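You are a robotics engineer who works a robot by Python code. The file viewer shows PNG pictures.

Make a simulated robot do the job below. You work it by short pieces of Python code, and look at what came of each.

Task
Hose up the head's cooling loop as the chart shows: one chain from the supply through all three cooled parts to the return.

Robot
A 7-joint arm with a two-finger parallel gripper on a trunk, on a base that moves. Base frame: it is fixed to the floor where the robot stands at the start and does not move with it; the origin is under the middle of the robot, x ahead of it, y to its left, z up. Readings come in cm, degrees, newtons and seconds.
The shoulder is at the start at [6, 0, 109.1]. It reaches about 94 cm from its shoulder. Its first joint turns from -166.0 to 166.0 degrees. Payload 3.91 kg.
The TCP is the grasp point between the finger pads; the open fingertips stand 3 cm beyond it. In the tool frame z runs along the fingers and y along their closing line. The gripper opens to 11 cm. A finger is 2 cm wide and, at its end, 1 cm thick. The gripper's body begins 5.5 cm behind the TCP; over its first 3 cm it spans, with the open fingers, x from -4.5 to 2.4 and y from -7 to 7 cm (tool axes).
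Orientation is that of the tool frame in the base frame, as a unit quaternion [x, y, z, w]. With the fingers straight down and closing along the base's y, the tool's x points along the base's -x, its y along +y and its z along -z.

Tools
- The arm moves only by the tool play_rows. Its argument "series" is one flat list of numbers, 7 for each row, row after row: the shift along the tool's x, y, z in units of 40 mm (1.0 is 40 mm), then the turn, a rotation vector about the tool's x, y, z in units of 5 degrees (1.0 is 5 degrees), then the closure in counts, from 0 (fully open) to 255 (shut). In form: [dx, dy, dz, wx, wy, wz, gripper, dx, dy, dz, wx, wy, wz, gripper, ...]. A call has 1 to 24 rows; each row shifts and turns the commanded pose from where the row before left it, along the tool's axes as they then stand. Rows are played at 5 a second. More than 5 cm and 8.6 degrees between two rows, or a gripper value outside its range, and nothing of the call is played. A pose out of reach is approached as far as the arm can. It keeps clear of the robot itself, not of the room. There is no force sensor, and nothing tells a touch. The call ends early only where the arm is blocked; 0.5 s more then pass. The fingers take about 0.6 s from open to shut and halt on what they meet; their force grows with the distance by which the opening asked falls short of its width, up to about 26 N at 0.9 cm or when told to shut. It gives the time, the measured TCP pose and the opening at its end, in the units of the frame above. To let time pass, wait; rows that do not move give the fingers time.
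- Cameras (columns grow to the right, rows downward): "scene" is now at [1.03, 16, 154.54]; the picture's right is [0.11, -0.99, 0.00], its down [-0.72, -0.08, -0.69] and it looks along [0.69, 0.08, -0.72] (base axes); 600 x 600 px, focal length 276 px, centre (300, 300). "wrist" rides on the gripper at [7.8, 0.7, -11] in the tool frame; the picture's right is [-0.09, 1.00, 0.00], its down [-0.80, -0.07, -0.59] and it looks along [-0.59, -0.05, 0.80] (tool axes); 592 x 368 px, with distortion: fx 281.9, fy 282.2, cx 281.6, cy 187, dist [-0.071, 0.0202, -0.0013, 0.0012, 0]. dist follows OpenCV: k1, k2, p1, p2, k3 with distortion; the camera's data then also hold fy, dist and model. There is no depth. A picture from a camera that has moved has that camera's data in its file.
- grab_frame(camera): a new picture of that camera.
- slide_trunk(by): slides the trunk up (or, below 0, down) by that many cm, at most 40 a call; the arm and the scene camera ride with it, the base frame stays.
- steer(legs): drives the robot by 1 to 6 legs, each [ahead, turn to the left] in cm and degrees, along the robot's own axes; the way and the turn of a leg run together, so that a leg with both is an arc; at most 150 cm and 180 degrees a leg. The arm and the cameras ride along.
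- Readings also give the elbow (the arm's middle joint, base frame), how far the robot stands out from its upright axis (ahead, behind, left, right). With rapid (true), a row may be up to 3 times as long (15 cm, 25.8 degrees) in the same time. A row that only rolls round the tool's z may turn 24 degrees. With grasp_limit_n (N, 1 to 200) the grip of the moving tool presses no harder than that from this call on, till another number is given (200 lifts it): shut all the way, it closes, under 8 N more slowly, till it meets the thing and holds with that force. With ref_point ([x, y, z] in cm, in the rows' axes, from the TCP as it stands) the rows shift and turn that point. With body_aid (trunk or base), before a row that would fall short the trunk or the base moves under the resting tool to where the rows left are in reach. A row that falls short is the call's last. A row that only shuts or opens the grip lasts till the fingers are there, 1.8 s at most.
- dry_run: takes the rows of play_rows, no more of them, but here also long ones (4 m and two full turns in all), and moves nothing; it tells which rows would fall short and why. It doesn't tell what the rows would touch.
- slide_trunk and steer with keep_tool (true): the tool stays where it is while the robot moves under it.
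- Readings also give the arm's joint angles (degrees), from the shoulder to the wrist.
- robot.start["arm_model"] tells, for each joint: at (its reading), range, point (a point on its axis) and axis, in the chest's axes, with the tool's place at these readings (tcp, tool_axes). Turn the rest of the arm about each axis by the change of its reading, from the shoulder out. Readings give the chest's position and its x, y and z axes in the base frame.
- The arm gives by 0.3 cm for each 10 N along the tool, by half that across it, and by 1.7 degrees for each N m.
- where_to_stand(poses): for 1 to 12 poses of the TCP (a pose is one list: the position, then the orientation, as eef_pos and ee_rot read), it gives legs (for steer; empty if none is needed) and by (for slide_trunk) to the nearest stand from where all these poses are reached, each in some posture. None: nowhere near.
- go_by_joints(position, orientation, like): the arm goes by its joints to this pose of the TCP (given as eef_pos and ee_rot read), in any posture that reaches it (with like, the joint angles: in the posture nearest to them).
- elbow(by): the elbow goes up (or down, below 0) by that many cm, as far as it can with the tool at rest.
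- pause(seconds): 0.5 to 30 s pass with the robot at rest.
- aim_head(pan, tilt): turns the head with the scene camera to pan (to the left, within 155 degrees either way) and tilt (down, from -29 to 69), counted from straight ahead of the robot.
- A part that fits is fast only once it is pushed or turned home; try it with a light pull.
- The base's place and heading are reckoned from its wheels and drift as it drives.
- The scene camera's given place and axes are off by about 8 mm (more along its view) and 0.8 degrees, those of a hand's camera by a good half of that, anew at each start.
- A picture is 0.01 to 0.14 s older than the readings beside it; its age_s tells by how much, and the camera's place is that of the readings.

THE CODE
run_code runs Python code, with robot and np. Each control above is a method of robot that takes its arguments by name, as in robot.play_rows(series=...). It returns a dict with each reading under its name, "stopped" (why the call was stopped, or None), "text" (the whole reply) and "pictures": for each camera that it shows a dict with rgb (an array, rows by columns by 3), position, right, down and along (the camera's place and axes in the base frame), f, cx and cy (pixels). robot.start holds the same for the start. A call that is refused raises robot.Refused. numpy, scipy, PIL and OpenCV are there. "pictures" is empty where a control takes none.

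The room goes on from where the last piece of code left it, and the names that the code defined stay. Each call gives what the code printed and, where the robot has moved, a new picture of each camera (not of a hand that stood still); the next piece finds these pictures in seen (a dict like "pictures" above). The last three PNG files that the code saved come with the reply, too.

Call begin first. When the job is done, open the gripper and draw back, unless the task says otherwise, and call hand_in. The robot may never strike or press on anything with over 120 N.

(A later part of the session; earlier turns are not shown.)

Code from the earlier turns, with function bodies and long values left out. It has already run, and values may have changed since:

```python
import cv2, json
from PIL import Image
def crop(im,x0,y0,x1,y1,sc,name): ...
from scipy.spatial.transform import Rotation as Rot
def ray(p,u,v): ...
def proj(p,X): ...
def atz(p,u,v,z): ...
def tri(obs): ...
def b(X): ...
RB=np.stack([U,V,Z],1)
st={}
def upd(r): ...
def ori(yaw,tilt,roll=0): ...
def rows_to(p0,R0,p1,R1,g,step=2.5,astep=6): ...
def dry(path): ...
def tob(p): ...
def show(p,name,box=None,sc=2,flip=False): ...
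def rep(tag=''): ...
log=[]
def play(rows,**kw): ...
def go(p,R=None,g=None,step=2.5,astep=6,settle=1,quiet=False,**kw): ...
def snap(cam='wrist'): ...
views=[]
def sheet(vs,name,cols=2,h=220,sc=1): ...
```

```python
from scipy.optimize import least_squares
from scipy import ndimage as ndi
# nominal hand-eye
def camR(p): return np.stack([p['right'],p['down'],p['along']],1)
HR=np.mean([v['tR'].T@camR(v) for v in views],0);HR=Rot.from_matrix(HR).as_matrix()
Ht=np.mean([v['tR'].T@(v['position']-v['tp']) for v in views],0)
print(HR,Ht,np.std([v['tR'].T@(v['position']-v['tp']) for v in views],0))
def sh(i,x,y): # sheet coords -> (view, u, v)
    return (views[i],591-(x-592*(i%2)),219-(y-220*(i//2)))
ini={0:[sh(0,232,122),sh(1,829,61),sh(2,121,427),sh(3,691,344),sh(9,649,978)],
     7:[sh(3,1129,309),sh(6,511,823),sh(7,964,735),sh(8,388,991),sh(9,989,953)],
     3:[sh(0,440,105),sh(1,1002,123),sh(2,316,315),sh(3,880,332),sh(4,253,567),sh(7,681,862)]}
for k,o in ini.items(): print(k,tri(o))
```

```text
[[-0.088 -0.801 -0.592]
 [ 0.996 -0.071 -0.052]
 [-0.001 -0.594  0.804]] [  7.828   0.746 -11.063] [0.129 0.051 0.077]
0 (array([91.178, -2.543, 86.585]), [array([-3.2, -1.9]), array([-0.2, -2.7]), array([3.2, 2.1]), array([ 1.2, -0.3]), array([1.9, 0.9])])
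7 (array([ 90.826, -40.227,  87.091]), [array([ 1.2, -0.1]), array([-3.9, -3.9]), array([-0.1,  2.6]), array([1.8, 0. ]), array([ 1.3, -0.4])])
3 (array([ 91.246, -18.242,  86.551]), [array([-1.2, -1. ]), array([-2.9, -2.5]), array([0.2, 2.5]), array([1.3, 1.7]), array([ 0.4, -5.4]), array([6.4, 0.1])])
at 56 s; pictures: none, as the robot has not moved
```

```python
K=np.array([[281.9,0,281.6],[0,282.2,187.0],[0,0,1]]);D=np.array([-0.071,0.0202,-0.0013,0.0012,0])
def pj(Rc,tc,X):
    c=(np.atleast_2d(X)-tc)@Rc
    x=c[:,0]/c[:,2];y=c[:,1]/c[:,2];r2=x*x+y*y;k=1+D[0]*r2+D[1]*r2*r2
    xd=x*k+2*D[2]*x*y+D[3]*(r2+2*x*x);yd=y*k+D[2]*(r2+2*y*y)+2*D[3]*x*y
    return np.stack([K[0,0]*xd+K[0,2],K[1,1]*yd+K[1,2]],1)
def rect(v,X,e1,e2,hw,hh,res):
    a=np.arange(-hw,hw+1e-6,res);c=np.arange(-hh,hh+1e-6,res)
    A,C=np.meshgrid(a,c)
    P=X+A.reshape(-1,1)*e1+C.reshape(-1,1)*e2
    uv=pj(v['Rc'],v['tc'],P).astype(np.float32).reshape(len(c),len(a),2)
    return cv2.remap(v['rgb'],uv[...,0],uv[...,1],cv2.INTER_CUBIC,borderValue=(255,0,255))
eU=np.array([1.,0,0]);eV=np.array([0,1.,0]);eZ=np.array([0,0,1.])
for v in views: v['Rc']=v['cR']@HR;v['tc']=v['cp']+v['cR']@Ht
res=0.04
def port_tpl():
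    a=np.arange(-.56,.56+1e-6,res);A,C=np.meshgrid(a,a);r=np.hypot(A,C)
    return cv2.GaussianBlur((r>0.36).astype(np.float32),(0,0),1.5)
def find_port(v,X,rng=0.7):
    hw=np.round((rng+.56)/res)*res
    im=rect(v,X,-eV,-eU,hw,hw,res)
    g=im[...,0].astype(np.float32)
    m=cv2.matchTemplate(g,port_tpl(),cv2.TM_CCOEFF_NORMED)
    iy,ix=np.unravel_index(m.argmax(),m.shape)
    if ix in(0,m.shape[1]-1) or iy in (0,m.shape[0]-1): return None,0,im
    dx=(m[iy,ix-1]-m[iy,ix+1])/2/(m[iy,ix-1]+m[iy,ix+1]-2*m[iy,ix]);dy=(m[iy-1,ix]-m[iy+1,ix])/2/(m[iy-1,ix]+m[iy+1,ix]-2*m[iy,ix])
    c=(m.shape[0]-1)/2
    P=X-eV*(ix+dx-c)*res-eU*(iy+dy-c)*res
    return pj(v['Rc'],v['tc'],P)[0],m.max(),im
P0=np.array([[91.1,-2.5-10.95*(i//2)-4.8*(i%2),86.7] for i in range(8)])
obs=[];tiles=[]
for i,v in enumerate(views):
    row=[]
    for k in range(8):
        uv,sc,im=find_port(v,P0[k],0.9)
        im=im.copy()
        pp=pj(v['Rc'],v['tc'],P0[k])[0]
        ok= uv is not None and sc>0.7 and 8<uv[0]<584 and 8<uv[1]<200
        cv2.putText(im,'%.2f'%sc,(0,10),0,0.35,(0,255,0) if ok else (255,0,0))
        row.append(im)
        if ok: obs.append((i,k,uv))
    tiles.append(np.hstack(row))
Image.fromarray(cv2.resize(np.vstack(tiles),None,fx=1.5,fy=1.5)).save('a.png')
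```

```text
at 56 s; pictures: a.png
```

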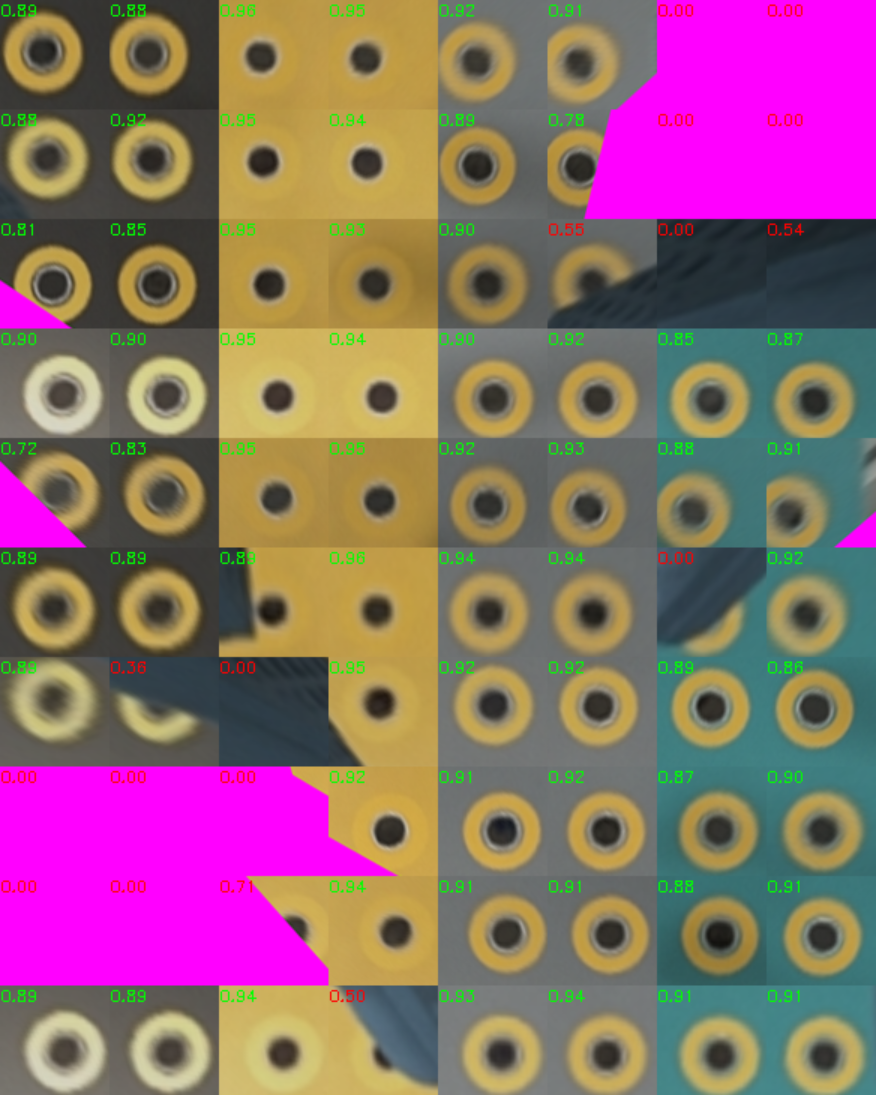

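```python
obs=[o for o in obs if (o[0],o[1]) not in [(1,5),(4,0),(5,2),(6,0),(4,7)]]
def BA(views,obs,P,HR0,Ht0,sp=0.07,sr=0.2,spx=0.25,verbose=True):
    nv=len(views);n=len(P)
    oi=np.array([o[0] for o in obs]);ok=np.array([o[1] for o in obs]);ouv=np.array([o[2] for o in obs])
    def unpack(x):
        hR=HR0@Rot.from_rotvec(np.radians(x[3:6])).as_matrix();ht=Ht0+x[:3]
        d=x[6:6+6*nv].reshape(nv,6);Pn=P+x[6+6*nv:].reshape(n,3)
        cams=[]
        for v,dd in zip(views,d):
            Rt=Rot.from_rotvec(np.radians(dd[3:])).as_matrix()@v['cR'];pt=v['cp']+dd[:3]
            cams.append((Rt@hR,pt+Rt@ht))
        return hR,ht,d,Pn,cams
    def f(x):
        hR,ht,d,Pn,cams=unpack(x);e=np.zeros_like(ouv)
        for i,(Rc,tc) in enumerate(cams):
            m=oi==i
            if m.any(): e[m]=pj(Rc,tc,Pn[ok[m]])-ouv[m]
        e=e/spx;e=e/(1+(e**2).sum(1,keepdims=True)/9)**.25
        return np.r_[e.ravel(),(d[:,:3]/sp).ravel(),(d[:,3:]/sr).ravel(),x[:3]/0.5,x[3:6]/0.5,x[6+6*nv:]/5]
    sol=least_squares(f,np.zeros(6+6*nv+3*n))
    hR,ht,d,Pn,cams=unpack(sol.x)
    for v,(Rc,tc),dd in zip(views,cams,d): v['Rc']=Rc;v['tc']=tc;v['dev']=dd
    e=np.array([pj(*cams[i],Pn[k])[0]-uv for i,k,uv in obs])
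    cov=np.linalg.inv(sol.J.T@sol.J)
    if verbose:
        print('he',sol.x[:6],'sd',np.sqrt(np.diag(cov))[:6]);print('rms',np.sqrt((e**2).mean()),'med',np.median(abs(e)),len(obs));print(d)
    return hR,ht,Pn,e
HR0,Ht0=HR.copy(),Ht.copy()
HR,Ht,PP,e=BA(views,obs,P0,HR0,Ht0)
print(PP)
top=rect(views[3],np.array([90,PP[:,1].mean(),PP[:,2].mean()]),-eV,-eU,23,6,0.04)
Image.fromarray(top).save('a.png')
```

```text
Traceback (most recent call last):
  File "code13", line 30, in <module>
    HR,Ht,PP,e=BA(views,obs,P0,HR0,Ht0)
               ~~^^^^^^^^^^^^^^^^^^^^^^
  File "code13", line 25, in BA
    cov=np.linalg.inv(sol.J.T@sol.J)
                      ^^^^^
AttributeError: J
at 56 s; pictures: none, as the robot has not moved
```

```python
def BA(views,obs,P,HR0,Ht0,sp=0.07,sr=0.2,spx=0.25,verbose=True):
    nv=len(views);n=len(P)
    oi=np.array([o[0] for o in obs]);ok=np.array([o[1] for o in obs]);ouv=np.array([o[2] for o in obs])
    def unpack(x):
        hR=HR0@Rot.from_rotvec(np.radians(x[3:6])).as_matrix();ht=Ht0+x[:3]
        d=x[6:6+6*nv].reshape(nv,6);Pn=P+x[6+6*nv:].reshape(n,3)
        cams=[]
        for v,dd in zip(views,d):
            Rt=Rot.from_rotvec(np.radians(dd[3:])).as_matrix()@v['cR'];pt=v['cp']+dd[:3]
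            cams.append((Rt@hR,pt+Rt@ht))
        return hR,ht,d,Pn,cams
    def f(x):
        hR,ht,d,Pn,cams=unpack(x);e=np.zeros_like(ouv)
        for i,(Rc,tc) in enumerate(cams):
            m=oi==i
            if m.any(): e[m]=pj(Rc,tc,Pn[ok[m]])-ouv[m]
        e=e/spx;e=e/(1+(e**2).sum(1,keepdims=True)/9)**.25
        return np.r_[e.ravel(),(d[:,:3]/sp).ravel(),(d[:,3:]/sr).ravel(),x[:3]/0.5,x[3:6]/0.5,x[6+6*nv:]/5]
    sol=least_squares(f,np.zeros(6+6*nv+3*n),max_nfev=40)
    hR,ht,d,Pn,cams=unpack(sol.x)
    for v,(Rc,tc),dd in zip(views,cams,d): v['Rc']=Rc;v['tc']=tc;v['dev']=dd
    e=np.array([pj(*cams[i],Pn[k])[0]-uv for i,k,uv in obs])
    cov=np.linalg.inv(sol.jac.T@sol.jac)
    if verbose:
        print('he',sol.x[:6],'sd',np.sqrt(np.diag(cov))[:6]);print('rms',np.sqrt((e**2).mean()),'med',np.median(abs(e)),len(obs));print(d)
    return hR,ht,Pn,e
HR,Ht,PP,e=BA(views,obs,P0,HR0,Ht0)
print(PP)
top=rect(views[3],np.array([90,PP[:,1].mean(),PP[:,2].mean()]),-eV,-eU,23,6,0.04)
Image.fromarray(top).save('a.png')
```

```text
he [ 0.078  0.401 -0.794  0.093  0.204 -0.148] sd [0.103 0.093 0.131 0.209 0.156 0.154]
rms 0.05726097797087842 med 0.03053826441065155 58
[[ 0.016 -0.046 -0.072 -0.106  0.022  0.127]
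 [-0.072 -0.018  0.038 -0.075  0.071  0.129]
 [-0.065  0.01  -0.037  0.159  0.114 -0.121]
 [ 0.119  0.065  0.037  0.149 -0.193  0.119]
 [ 0.079 -0.012  0.098 -0.243 -0.11   0.02 ]
 [-0.041 -0.052  0.067 -0.105 -0.028 -0.205]
 [-0.038 -0.001 -0.09   0.046  0.099  0.002]
 [-0.03   0.015 -0.07   0.118  0.078 -0.205]
 [-0.023  0.002  0.014  0.066  0.02   0.026]
 [ 0.055  0.037  0.015  0.017 -0.144 -0.013]]
[[ 90.961  -1.699  86.981]
 [ 90.978  -6.462  86.948]
 [ 90.979 -12.843  86.939]
 [ 90.977 -17.625  86.944]
 [ 90.979 -24.002  86.919]
 [ 90.984 -28.78   86.908]
 [ 90.976 -35.147  86.901]
 [ 90.999 -39.935  86.866]]
at 56 s; pictures: a.png
```

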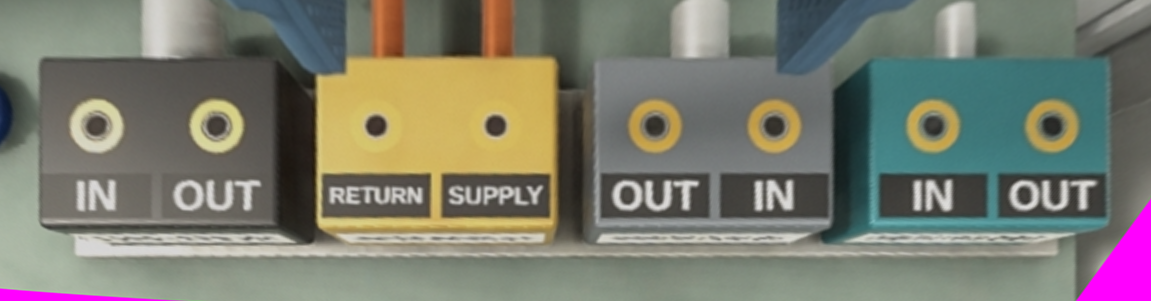

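```python
def setcam(v): v['Rc']=v['cR']@HR;v['tc']=v['cp']+v['cR']@Ht;return v
hv=[]
for p,R in [((78,-30,100),ori(0,-10)),((74,-30,104),ori(0,-20)),((66,-28,102),ori(0,-15)),((72,-18,100),ori(0,-15)),((66,-14,102),ori(0,-15))]:
    go(p,R,settle=2);hv.append(setcam(snap()))
sheet(hv,'a.png')
Image.fromarray(rect(hv[2],np.array([66,-28,82.]),-eV,-eU,24,20,0.04)).save('b.png')
```

```text
go [ 78. -30. 100.] err [ 0.13 -0.02  0.02] rot [-0.43 -0.44  0.01] q [  2.3  41.6 -21.8  82.7  11.6  67.5 -24.8] open 11.0 chz 109.09
go [ 74. -30. 104.] err [-0.02  0.02  0.29] rot [-0.27 -0.33  0.16] q [  1.5  38.5 -23.3  82.4   7.   80.1 -24.2] open 11.0 chz 109.09
go [ 66. -28. 102.] err [0.03 0.16 0.07] rot [-0.07 -0.21  0.21] q [ -1.5  26.6 -23.9 106.    5.8  63.4 -24. ] open 11.0 chz 109.09
go [ 72. -18. 100.] err [-0.16 -0.05  0.  ] rot [-0.04 -0.1   0.21] q [ -9.3  32.9 -19.4  98.4   9.1  65.4 -12.7] open 11.0 chz 109.09
go [ 66. -14. 102.] err [-0.12 -0.29 -0.09] rot [-0.09 -0.33  0.21] q [-16.3  23.6 -21.  110.5   8.2  62.4  -8.3] open 11.0 chz 109.16
at 62 s; pictures: scene, wrist, a.png, b.png
```

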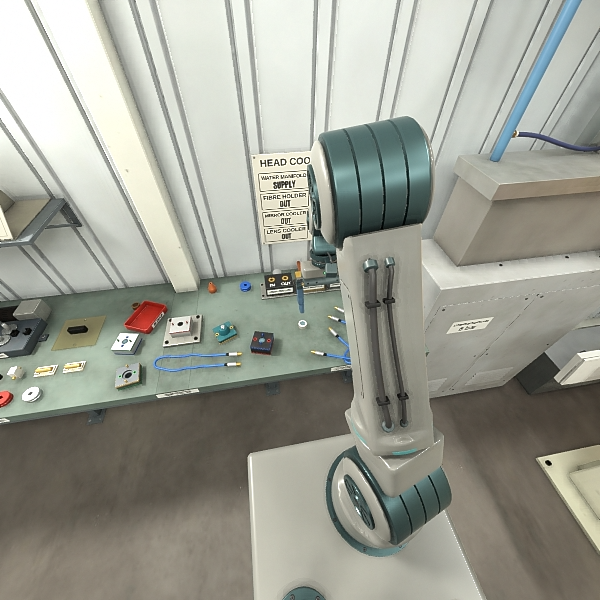

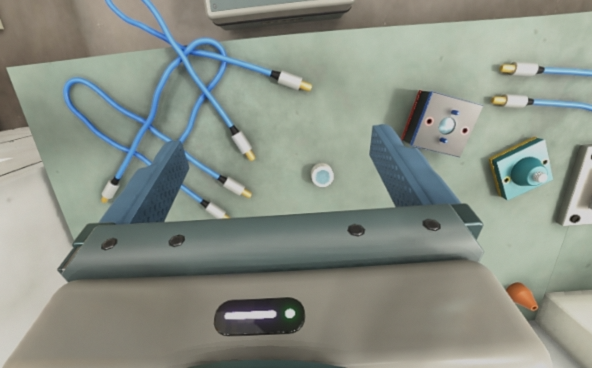

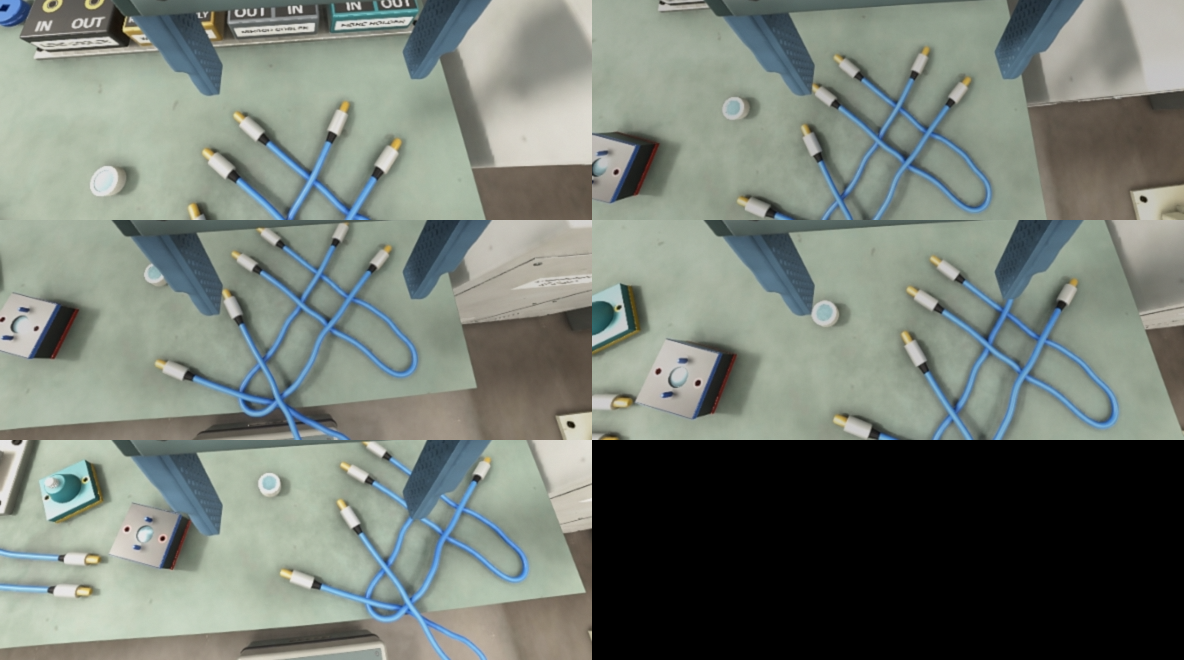

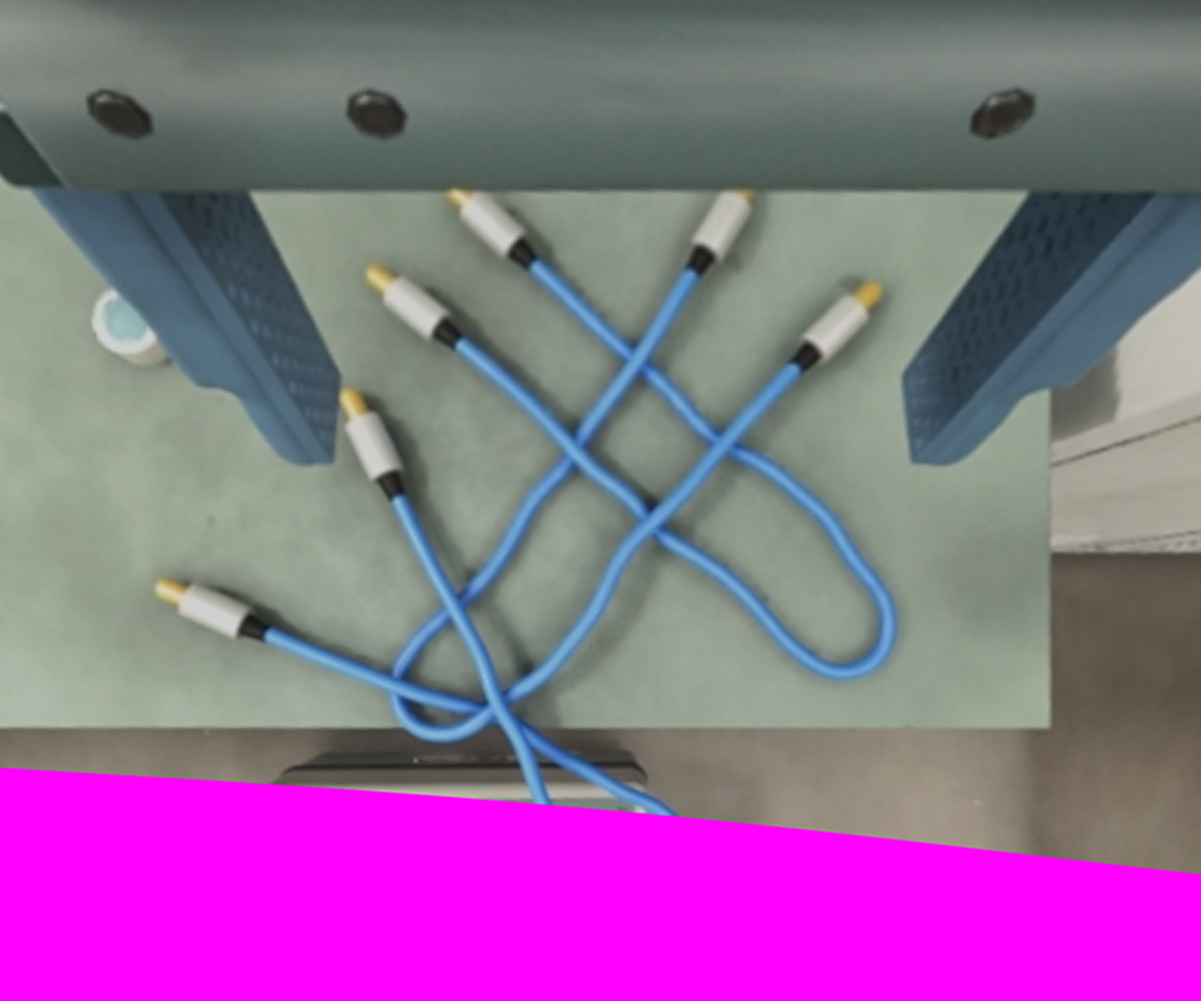

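```python
pv=[]
for p,R in [((68,-19,90),ori(23,18)),((68,-19,90),ori(70,10)),((68,-19,90),ori(-30,10)),((72,-17.5,89),ori(23,-10))]:
    go(p,R,g=0,settle=2);pv.append(setcam(snap()))
sheet(pv,'a.png')
show(pv[0],'b.png',(200,20,400,220),5,True)
```

```text
go [ 68. -19.  90.] err [ 0.03 -0.13 -0.09] rot [-0.17 -0.33 -0.1 ] q [ 23.4  29.5  13.  129.6  30.3   7.4 -64.8] open 11.0 chz 109.16
go [ 68. -19.  90.] err [ 0.09 -0.22 -0.08] rot [-0.18 -0.2   0.31] q [ 21.7  32.1  11.5 120.7   8.4  26.2 -89. ] open 11.0 chz 109.11
go [ 68. -19.  90.] err [-0.06 -0.1   0.05] rot [-0.25 -0.14  0.02] q [-18.2  32.4 -27.5 125.6  32.4  18.4  -3.9] open 11.0 chz 109.11
go [ 72.  -17.5  89. ] err [-0.03 -0.12 -0.08] rot [-0.03 -0.16 -0.03] q [-11.4  41.6 -19.  105.3  11.5  44.2 -35.2] open 11.0 chz 109.12
at 73 s; pictures: scene, wrist, a.png, b.png
```

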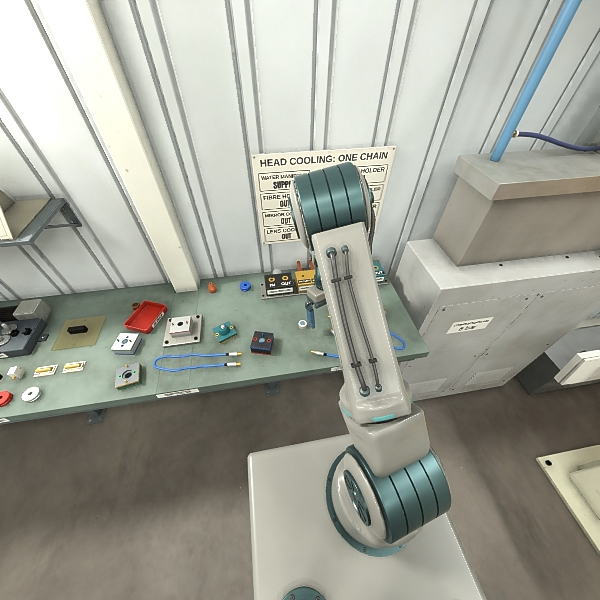

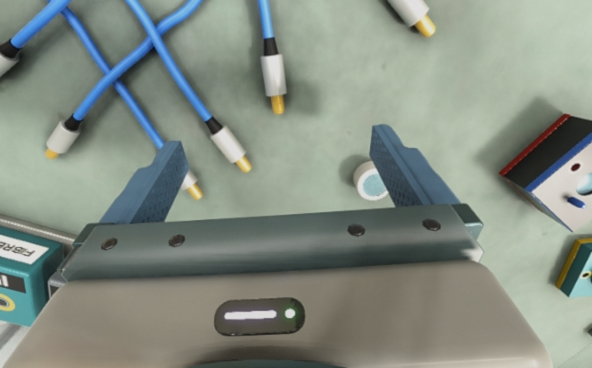

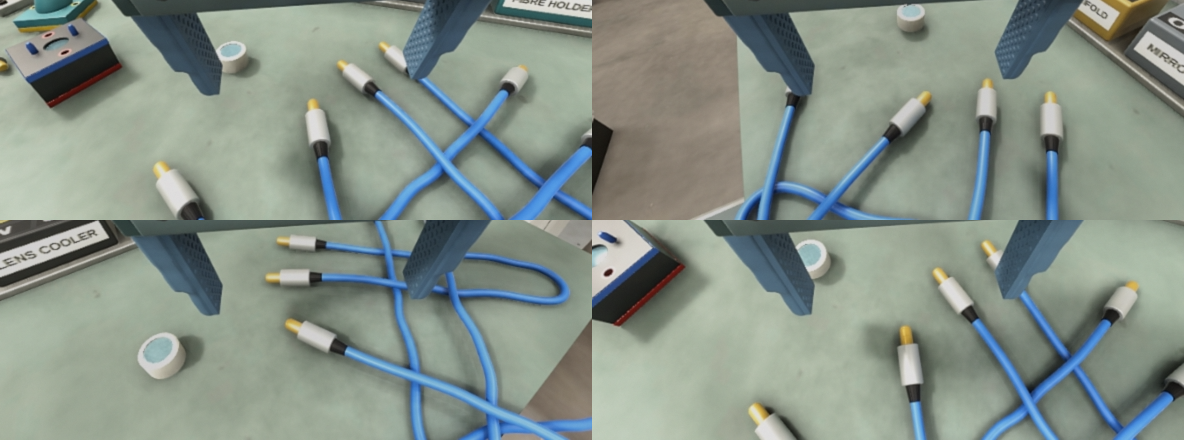

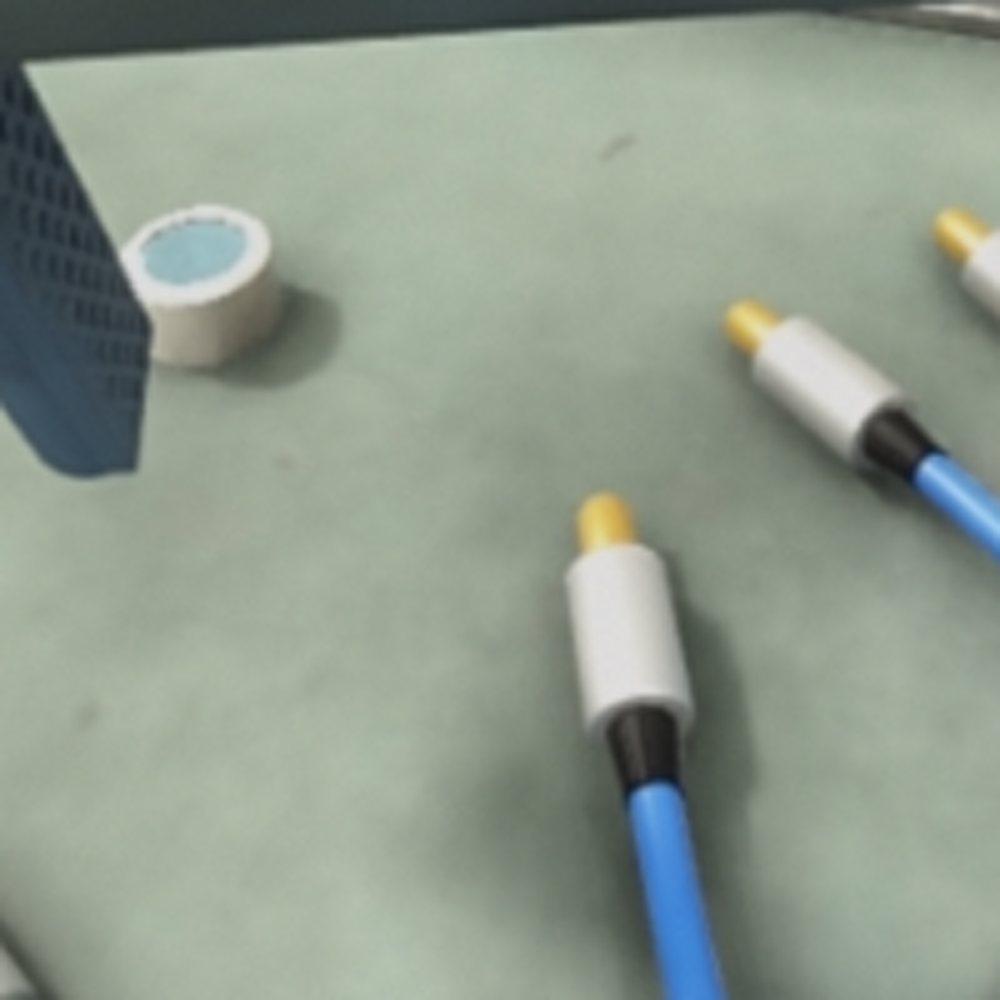

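```python
gy,gx=np.mgrid[0:368*2,0:592*2]
pts=np.stack([(gx+.5)/2-.5,(gy+.5)/2-.5],-1).reshape(-1,1,2).astype(np.float64)
un=cv2.undistortPointsIter(pts,K,D,None,None,(3,20,1e-8)).reshape(736,1184,2)
RAYS=np.concatenate([un,np.ones((736,1184,1))],-1);RAYS/=np.linalg.norm(RAYS,axis=-1,keepdims=True)
def vray(v,u,w):
    x,y=cv2.undistortPointsIter(np.array([[[u,w]]],float),K,D,None,None,(3,50,1e-9))[0,0]
    d=v['Rc']@np.array([x,y,1]);return v['tc'],d/np.linalg.norm(d)
def vz(v,u,w,z):
    o,d=vray(v,u,w);return o+d*(z-o[2])/d[2]
def vtri(ob):
    A=np.zeros((3,3));bb=np.zeros(3)
    for v,u,w in ob:
        o,d=vray(v,u,w);M=np.eye(3)-np.outer(d,d);A+=M;bb+=M@o
    X=np.linalg.solve(A,bb);return X,[np.round(pj(v['Rc'],v['tc'],X)[0]-[u,w],1) for v,u,w in ob]
def shp(vs,i,x,y): return (vs[i],591-(x-592*(i%2)),219-(y-220*(i//2)))
for n,o in dict(p3tip=[(0,312,103),(1,927,96),(2,290,324),(3,906,331)],p3boot=[(0,322,156),(1,886,141),(2,346,350),(3,914,400)],
  p2tip=[(0,342,66),(1,988,82),(2,270,277),(3,937,272)],p2boot=[(0,378,96),(1,986,130),(2,321,276),(3,974,320)],
  p1tip=[(0,383,46),(1,1050,95),(2,280,242),(3,986,245)],p1boot=[(1,1052,151),(2,326,245)],speck=[(0,324,49),(3,913,252)]).items():
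    print(n,vtri([shp(pv,*a) for a in o]))
```

```text
p3tip (array([ 69.884, -17.959,  82.885]), [array([-1.7, -1. ]), array([-0.5,  1.5]), array([-0.9, -0.3]), array([1.7, 0.4])])
p3boot (array([ 66.005, -19.825,  83.027]), [array([-1.5, -2.4]), array([-2.1,  3.6]), array([-0.6, -0.8]), array([ 0.2, -1.1])])
p2tip (array([ 74.683, -18.925,  82.729]), [array([-0.1,  1.2]), array([-0.7, -0.2]), array([-0.2, -1. ]), array([ 0.3, -0.6])])
p2boot (array([ 71.961, -22.219,  83.115]), [array([0.2, 2.3]), array([-0.9, -0.7]), array([-0.9, -1.7]), array([ 0.3, -0.1])])
p1tip (array([ 78.097, -21.915,  82.767]), [array([ 0.1, -0.3]), array([-0.8, -0.1]), array([-0.4,  0.6]), array([ 1.2, -0.2])])
p1boot (array([ 75.083, -25.058,  82.797]), [array([-0.6,  0.8]), array([-0.4, -0.5])])
speck (array([ 75.513, -16.949,  83.318]), [array([ 1.7, -0.1]), array([-2. ,  0.1])])
at 73 s; pictures: none, as the robot has not moved
```

```python
import time
dims0=np.array([0.41,1.45,0.72,2.7,0.5,0.36,1.0,0.33,0.15]) # rt,Lt,rb,Lb,rk1,rk2,Lk,rh,chamfer
def basis(d):
    a=np.cross(d,[0,0,1.]) if abs(d[2])<.8 else np.cross(d,[1.,0,0]);a/=np.linalg.norm(a);return a,np.cross(d,a)
def render(o,rays,F,d,dm):
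    rt,Lt,rb,Lb,rk1,rk2,Lk,rh,ch=dm
    a,c=basis(d);M=np.stack([a,c,d],1)
    O=(o-F)@M;r=rays@M
    tb=np.full(r.shape[:2],1e9);lab=np.zeros(r.shape[:2],int);nx=np.zeros(r.shape[:2]);ny=nx.copy()
    segs=[(Lt-ch*1.5,Lt,rt,rt-ch,1),(0,Lt-ch*1.5,rt,rt,1),(-Lb,0,rb,rb,2),(-Lb-Lk,-Lb,rk2,rk1,3),(-Lb-Lk-2.0,-Lb-Lk,rh,rh,4)]
    for s0,s1,r0,r1,l in segs:
        k=(r1-r0)/(s1-s0);q=r0+k*(O[2]-s0)
        A=r[...,0]**2+r[...,1]**2-(k*r[...,2])**2;B=O[0]*r[...,0]+O[1]*r[...,1]-q*k*r[...,2];C=O[0]**2+O[1]**2-q*q
        disc=B*B-A*C;okk=disc>0;t=(-B-np.sqrt(np.maximum(disc,0)))/A
        sz=O[2]+t*r[...,2];m=okk&(sz>=s0)&(sz<=s1)&(t<tb)&(t>0)
        tb[m]=t[m];lab[m]=l
        px=O[0]+t*r[...,0];py=O[1]+t*r[...,1];pr=np.hypot(px,py)+1e-9;nx[m]=(px/pr)[m];ny[m]=(py/pr)[m]
        for sc,rc in ((s0,r0),(s1,r1)):
            t=(sc-O[2])/r[...,2];m=((O[0]+t*r[...,0])**2+(O[1]+t*r[...,1])**2<rc*rc)&(t<tb)&(t>0)
            tb[m]=t[m];lab[m]=5 if l==2 else l;nx[m]=0;ny[m]=0
    return lab,nx,ny
class Term:
    def __init__(s,v,F,d,dm,pad=4,extra=None):
        s.v=v
        ax=np.array([F+d*t for t in np.linspace(dm[1],-dm[3]-dm[6]-0.6,30)]);uv=pj(v['Rc'],v['tc'],ax)
        dist=np.linalg.norm(ax-v['tc'],axis=1);rad=282*np.where(np.linspace(dm[1],-dm[3]-dm[6]-0.6,30)>0.3,0.45,0.72)/((ax-v['tc'])@v['Rc'][:,2])+pad
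        s.x0,s.y0=np.maximum(np.floor((uv-rad[:,None]).min(0)-2).astype(int),0);s.x1,s.y1=np.minimum(np.ceil((uv+rad[:,None]).max(0)+2).astype(int),[592,368])
        Y,X=np.mgrid[s.y0:s.y1,s.x0:s.x1]
        s.mask=(np.hypot(X[...,None]-uv[:,0],Y[...,None]-uv[:,1])<rad).any(-1)
        if extra is not None: s.mask&=extra[s.y0:s.y1,s.x0:s.x1]
        s.img=v['rgb'][s.y0:s.y1,s.x0:s.x1].astype(float)
        rr=RAYS[2*s.y0:2*s.y1,2*s.x0:2*s.x1]
        s.rays=cv2.resize(rr,None,fx=2,fy=2,interpolation=cv2.INTER_LINEAR)
        s.X=(X-X.mean())/30;s.Y=(Y-Y.mean())/30;s.w=np.ones(s.mask.sum())
        s.cm=np.array([[.33,.33,.33],[1.4,-1.4,0],[.6,.6,-1.2]])
        s.y=(s.img@s.cm.T)[s.mask]
    def design(s,Fc,dc,dm):   # plug pose in camera axes
        lab,nx,ny=render(np.zeros(3),s.rays,Fc,dc,dm)
        def lo(a): return cv2.GaussianBlur(cv2.resize(a.astype(np.float32),None,fx=.25,fy=.25,interpolation=cv2.INTER_AREA),(0,0),0.75)
        cols=[]
        bg=lo(lab==0);cols+=[bg*t for t in (1,s.X,s.Y,s.X*s.X,s.X*s.Y,s.Y*s.Y)]
        for l in (1,2,3,4):
            m=lab==l;cols+=[lo(m),lo(m*nx),lo(m*ny)]
            if l<3: cols+=[lo(m*nx*ny),lo(m*(nx*nx-ny*ny))]
        cols.append(lo(lab==5))
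        return np.stack([c[s.mask] for c in cols],1).astype(float)
    def res(s,Fc,dc,dm,keep=False):
        A=s.design(Fc,dc,dm);Aw=A*s.w[:,None]
        co=np.linalg.solve(Aw.T@Aw+1e-3*np.eye(A.shape[1]),Aw.T@(s.y*s.w[:,None]))
        e=A@co-s.y
        if keep:
            s.fit=s.img.copy();s.fit[s.mask]=(A@co)@np.linalg.inv(s.cm.T);s.rms=np.sqrt((e**2).mean())
            wn=1/np.sqrt(1+(e**2).sum(1)/15**2);return wn
        return (e*s.w[:,None]).ravel()/25
def dirv(yaw,pit): return np.array([np.cos(np.radians(yaw))*np.cos(np.radians(pit)),np.sin(np.radians(yaw))*np.cos(np.radians(pit)),np.sin(np.radians(pit))])
def fit_plugs(vs,plugs,pairs,dm,fitdims=False,iters=8,sp=0.07,sr=0.2,pad=4,verbose=True):
    # plugs: list of [Fx,Fy,Fz,yaw,pitch]
    x_pl=np.array(plugs,float);dv=np.zeros((len(vs),6));dm=dm.copy();npl=len(plugs);nd=len(dm)
    def local(i,k,xp,dd):
        v=vs[i];Rd=Rot.from_rotvec(np.radians(dd[3:])).as_matrix();Rc=Rd@v['Rc'];tc=v['cp']+dd[:3]+Rd@(v['tc']-v['cp'])
        return (xp[:3]-tc)@Rc,dirv(*xp[3:])@Rc,Rc,tc
    for it in range(iters):
        N=5*npl+6*len(vs)+nd;H=np.zeros((N,N));g=np.zeros(N);terms=[]
        for i,k in pairs:
            Fc,dc,Rc,tc=local(i,k,x_pl[k],dv[i])
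            T=Term(dict(rgb=vs[i]['rgb'],Rc=Rc,tc=tc),x_pl[k,:3],dirv(*x_pl[k,3:]),dm,pad=pad+(3 if it<2 else 0));terms.append(T)
            wn=T.res(Fc,dc,dm,True)
            if it>1:T.w=wn
            r0=T.res(Fc,dc,dm);a,c=basis(dc);J=[]
            for e_,h in ((np.eye(3)[0],.03),(np.eye(3)[1],.03),(np.eye(3)[2],.06)): J.append((T.res(Fc+h*e_,dc,dm)-T.res(Fc-h*e_,dc,dm))/2/h)
            for e_ in (a,c):
                h=.015;J.append((T.res(Fc,(dc+h*e_)/np.sqrt(1+h*h),dm)-T.res(Fc,(dc-h*e_)/np.sqrt(1+h*h),dm))/2/h)
            J=np.array(J).T;G=np.zeros((5,N))
            def lv(xp,dd):
                F2,d2,_,_=local(i,k,xp,dd);return np.r_[F2,d2@a,d2@c]
            l0=lv(x_pl[k],dv[i])
            for j in range(5): G[:,5*k+j]=(lv(x_pl[k]+1e-4*np.eye(5)[j],dv[i])-l0)/1e-4
            for j in range(6): G[:,5*npl+6*i+j]=(lv(x_pl[k],dv[i]+1e-4*np.eye(6)[j])-l0)/1e-4
            Jf=J@G
            if fitdims and it>1:
                for j in range(nd): Jf[:,N-nd+j]=(T.res(Fc,dc,dm+.03*np.eye(nd)[j])-r0)/.03
            H+=Jf.T@Jf;g+=Jf.T@r0
        pw=np.r_[np.tile([1e-2,1e-2,1e-2,1e-4,1e-4],npl),np.tile([1/sp**2]*3+[1/sr**2]*3,len(vs)),np.full(nd,25.)]
        pr=np.r_[np.zeros(5*npl),dv.ravel(),np.zeros(nd)]
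        H+=np.diag(pw);g+=pw*pr;dx=-np.linalg.solve(H,g)
        x_pl+=dx[:5*npl].reshape(npl,5);dv+=dx[5*npl:N-nd].reshape(-1,6);dm+=dx[N-nd:]
    sd=np.sqrt(np.diag(np.linalg.inv(H)))
    if verbose: print('plugs\n',x_pl,'\nsd',sd[:5],'\ndev',dv,'\nrms',[round(T.rms,1) for T in terms])
    return x_pl,dv,dm,terms
def showterms(terms,name,sc=4):
    h=max(T.img.shape[0] for T in terms)
    ims=[np.vstack([np.pad(a,((0,h-a.shape[0]),(0,2),(0,0))) for a in (T.img,T.fit)]) for T in terms]
    Image.fromarray(cv2.resize(np.clip(np.hstack(ims),0,255).astype(np.uint8),None,fx=sc,fy=sc,interpolation=cv2.INTER_CUBIC)).save(name)
def from2(tip,boot):
    tip=np.array(tip);boot=np.array(boot);d=tip-boot;d/=np.linalg.norm(d);F=tip-d*1.1
    return [*F,np.degrees(np.arctan2(d[1],d[0])),np.degrees(np.arcsin(d[2]))]
pl=[from2([69.88,-17.96,82.8],[66,-19.83,83.03]),from2([74.68,-18.93,82.73],[71.96,-22.22,83.0]),from2([78.1,-21.92,82.77],[75.08,-25.06,82.8])]
dims0=np.array([0.38,1.3,0.68,2.3,0.48,0.34,0.95,0.31,0.1])
t0=time.time()
xp,dv,dm,terms=fit_plugs(pv,pl,[(0,0),(1,0),(2,0),(3,0),(0,1),(1,1),(2,1),(3,1),(1,2),(2,2)],dims0,True,iters=8)
print(dm,time.time()-t0);showterms(terms,'a.png',2.5)
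```

```text
plugs
 [[ 68.974 -18.373  82.871  25.796  -1.734]
 [ 74.037 -19.685  82.855  50.216  -4.625]
 [ 77.37  -22.663  82.875  46.66    1.201]] 
sd [0.039 0.038 0.043 0.133 0.257] 
dev [[ 0.058 -0.045 -0.063 -0.075  0.165 -0.071]
 [ 0.153  0.006  0.013  0.046 -0.041  0.277]
 [-0.168  0.017  0.023 -0.109 -0.191 -0.169]
 [-0.043  0.022  0.027  0.129  0.076 -0.058]] 
rms [np.float64(4.7), np.float64(6.4), np.float64(5.8), np.float64(9.3), np.float64(6.0), np.float64(5.2), np.float64(5.1), np.float64(5.0), np.float64(6.1), np.float64(5.5)]
[0.462 1.31  0.678 2.388 0.444 0.321 0.975 0.339 0.208] 46.86725997924805
at 73 s; pictures: a.png
```

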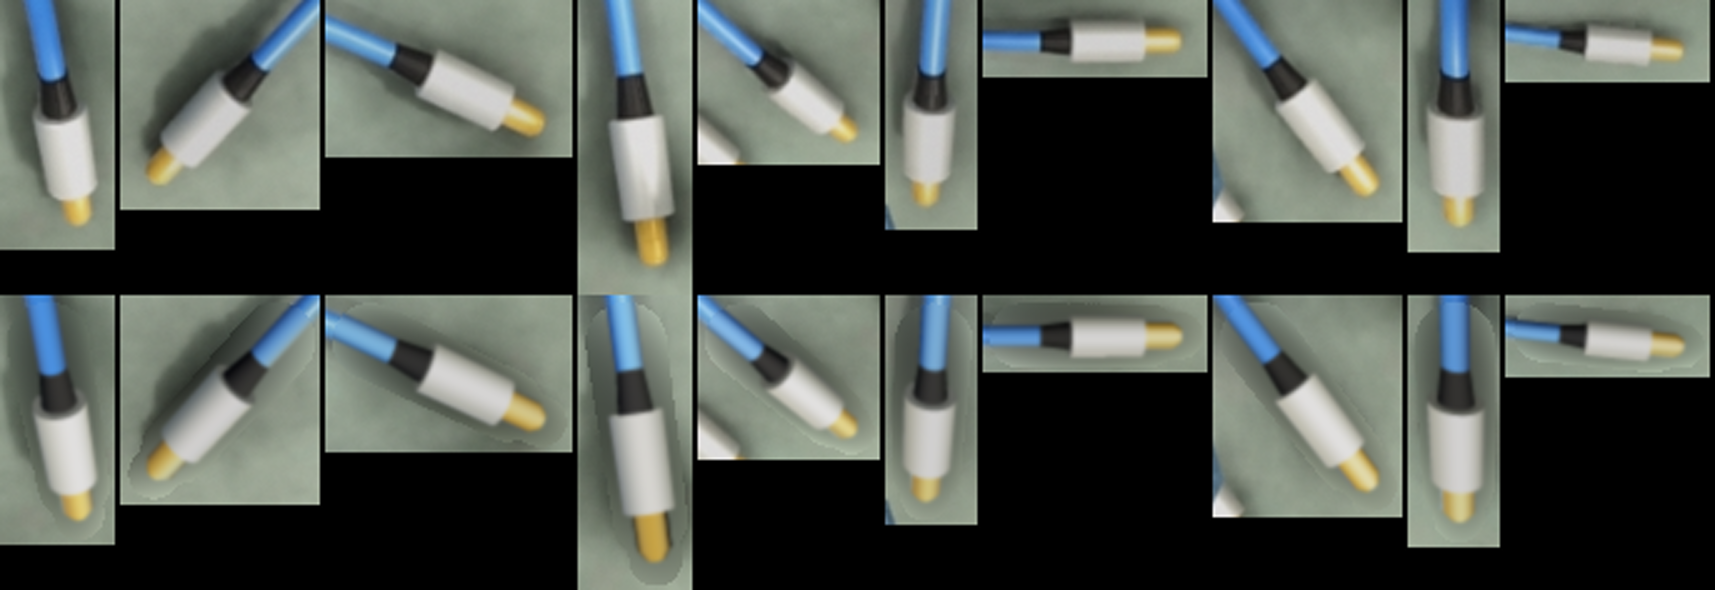

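```python
def overlay(v,pts,name,box,sc=5,flip=True,tool=False,cols=None):
    im=cv2.resize(v['rgb'][box[1]:box[3],box[0]:box[2]],None,fx=sc,fy=sc,interpolation=cv2.INTER_CUBIC)
    uv=pj(HR,Ht,np.array(pts)) if tool else pj(v['Rc'],v['tc'],np.array(pts))
    for i,(a,c) in enumerate(uv):
        cv2.circle(im,(int(round((a-box[0]+.5)*sc-.5)),int(round((c-box[1]+.5)*sc-.5))),2,(255,0,0) if cols is None else cols[i],-1)
    if flip: im=im[::-1,::-1]
    Image.fromarray(im).save(name)
def fpts(w): return [(x,sg*w/2,z) for sg in(-1,1) for x in(-1,1) for z in (3,2,1,0)]
overlay(pv[0],fpts(11),'a.png',(130,100,430,230),4,tool=True)
go((68,-19,90),ori(25,18),g=222,settle=4)
v=setcam(snap());vclosed=v
overlay(v,fpts(st['open']),'b.png',(220,100,340,230),8,tool=True)
```

```text
go [ 68. -19.  90.] err [ 0.03 -0.12 -0.1 ] rot [-0.13 -0.34  0.04] q [ 24.   29.5  13.5 129.5  30.5   8.  -67.1] open 1.38 chz 109.12
at 75 s; pictures: scene, wrist, a.png, b.png
```

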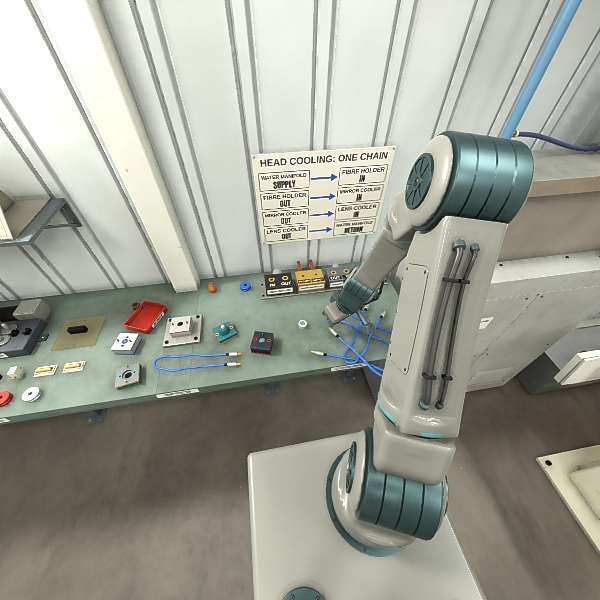

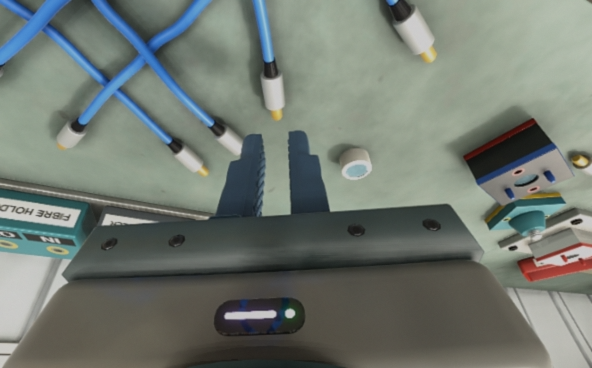

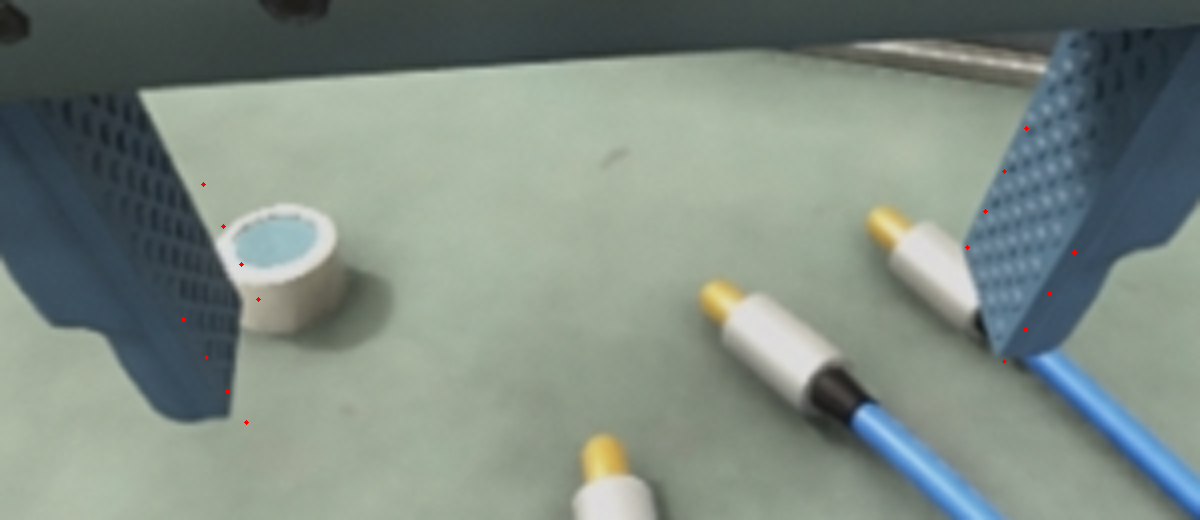

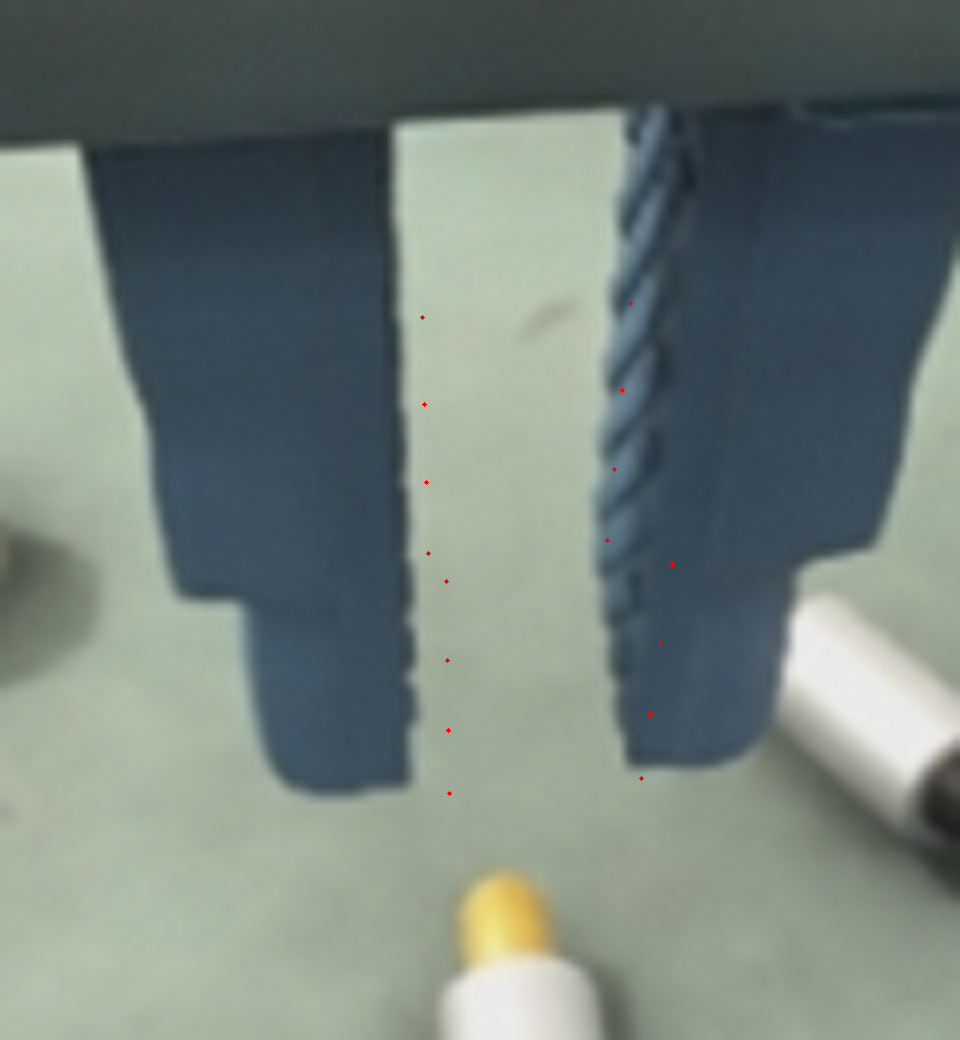

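```python
YC=0.16
for path in ([((70,-22,100),ori(25,0)),((70,-22,100),ori(-80,0)),((74,-25,100),ori(-170,-20)),((84,-25,97),ori(-180,-78)),((88.3,-40,89),ori(-180,-78)),((88.3,-2,89),ori(-160,-78))],
             [((70,-22,100),ori(25,0)),((70,-22,100),ori(100,0)),((74,-25,100),ori(150,-20)),((84,-25,97),ori(180,-78)),((88.3,-40,89),ori(180,-78)),((88.3,-2,89),ori(-160,-78))]):
    r=dry(path);print(r.keys())
am=robot.start['arm_model']
def FK(q,chest=None):
    r=st['r'];C=np.array(r['chest axes']).T;c=np.array(r['chest position'])
    Rm=np.eye(3);t=np.zeros(3);pts=[]
    for i in range(7):
        p=np.array(am['point'][i]);a=np.array(am['axis'][i]);pts.append(Rm@p+t)
        Ri=Rot.from_rotvec(a/np.linalg.norm(a)*np.radians(q[i]-am['at'][i])).as_matrix()
        t=t+Rm@(p-Ri@p);Rm=Rm@Ri
    tcp=Rm@np.array(am['tcp'])+t;Rt=Rm@np.array(am['tool_axes']).T
    W_=lambda x:RB.T@(C@x+c)
    return W_(tcp),RB.T@C@Rt,np.array([W_(p) for p in pts])
print(FK(st['q']),st['p'],st['R'])
```

```text
every row is in reach
dict_keys(['stopped', 'text', 'every row is in reach', 'pictures'])
every row is in reach
dict_keys(['stopped', 'text', 'every row is in reach', 'pictures'])
(array([ 68.125, -19.101,  89.989]), array([[-0.86 , -0.423,  0.285],
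       [-0.404,  0.906,  0.127],
       [-0.312, -0.006, -0.95 ]]), array([[ 24.968, -14.123,  93.129],
       [ 24.969, -14.12 , 109.129],
       [ 30.121, -16.335, 119.046],
       [ 45.448, -21.953, 140.385],
       [ 53.155, -22.452, 131.439],
       [ 62.278, -21.703, 109.464],
       [ 64.275, -20.814, 102.814]])) [ 68.026 -19.12   89.9  ] [[-0.86  -0.423  0.286]
 [-0.403  0.906  0.129]
 [-0.313 -0.005 -0.95 ]]
at 75 s; pictures: scene, wrist
```

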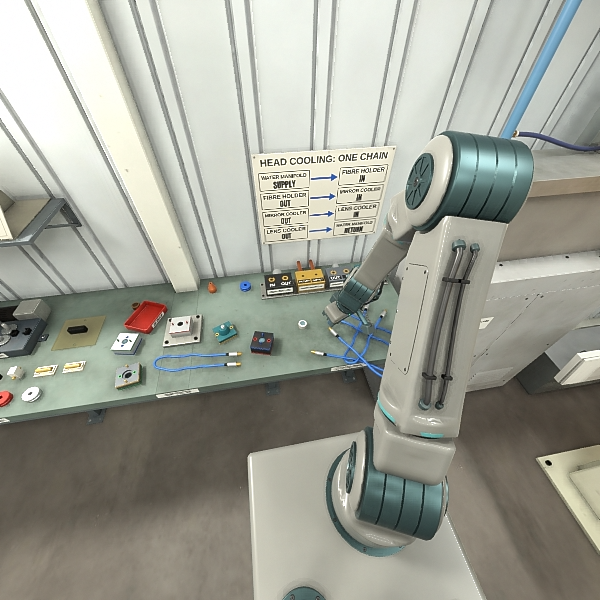

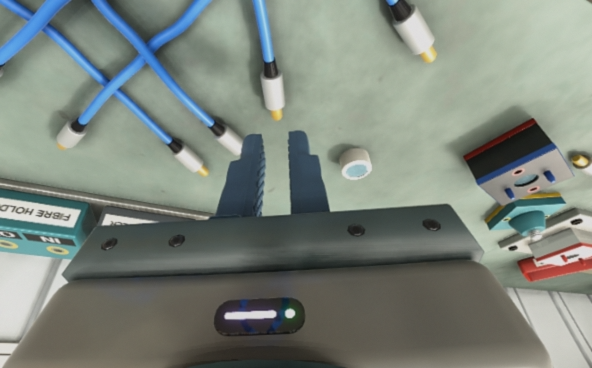

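```python
for p,R in [((70,-22,100),ori(25,0)),((70,-22,100),ori(-80,0)),((74,-25,100),ori(-170,-20)),((80,-25,100),ori(-180,-50)),((84,-25,97),ori(-180,-78))]:
    go(p,R);print('  elbow',RB.T@np.array(st['r']['elbow']))
```

```text
go [ 70. -22. 100.] err [ 0.07 -0.16  0.12] rot [ 0.01 -0.34  0.2 ] q [ -3.   23.7 -16.8 112.1   9.5  45.2 -43.6] open 1.38 chz 109.1
  elbow [ 43.581 -14.014 142.43 ]
go [ 70. -22. 100.] err [ 0.09 -0.03 -0.2 ] rot [-0.04 -0.32  0.33] q [-21.9  28.5 -40.8 112.   24.7  48.2  48.2] open 1.38 chz 109.1
  elbow [ 44.958  -8.597 141.14 ]
go [ 74. -25. 100.] err [-0.01 -0.17 -0.07] rot [-0.02 -0.17  0.21] q [-23.3  31.  -50.4 116.2  59.2  38.9 105. ] open 1.38 chz 108.99
  elbow [ 45.718  -8.047 140.29 ]
go [ 80. -25. 100.] err [-0.01 -0.03  0.  ] rot [-0.19 -0.17  0.11] q [-18.3  32.6 -41.5 124.  129.7  35.5  50.2] open 1.38 chz 108.99
  elbow [ 47.127  -9.034 139.39 ]
go [ 84. -25.  97.] err [ 0.17  0.09 -0.03] rot [-0.07 -0.47  0.28] q [ -1.8  45.4 -21.  123.3 163.9  69.2  18.3] open 1.38 chz 109.03
  elbow [ 54.287 -14.29  133.47 ]
at 89 s; pictures: scene, wrist
```

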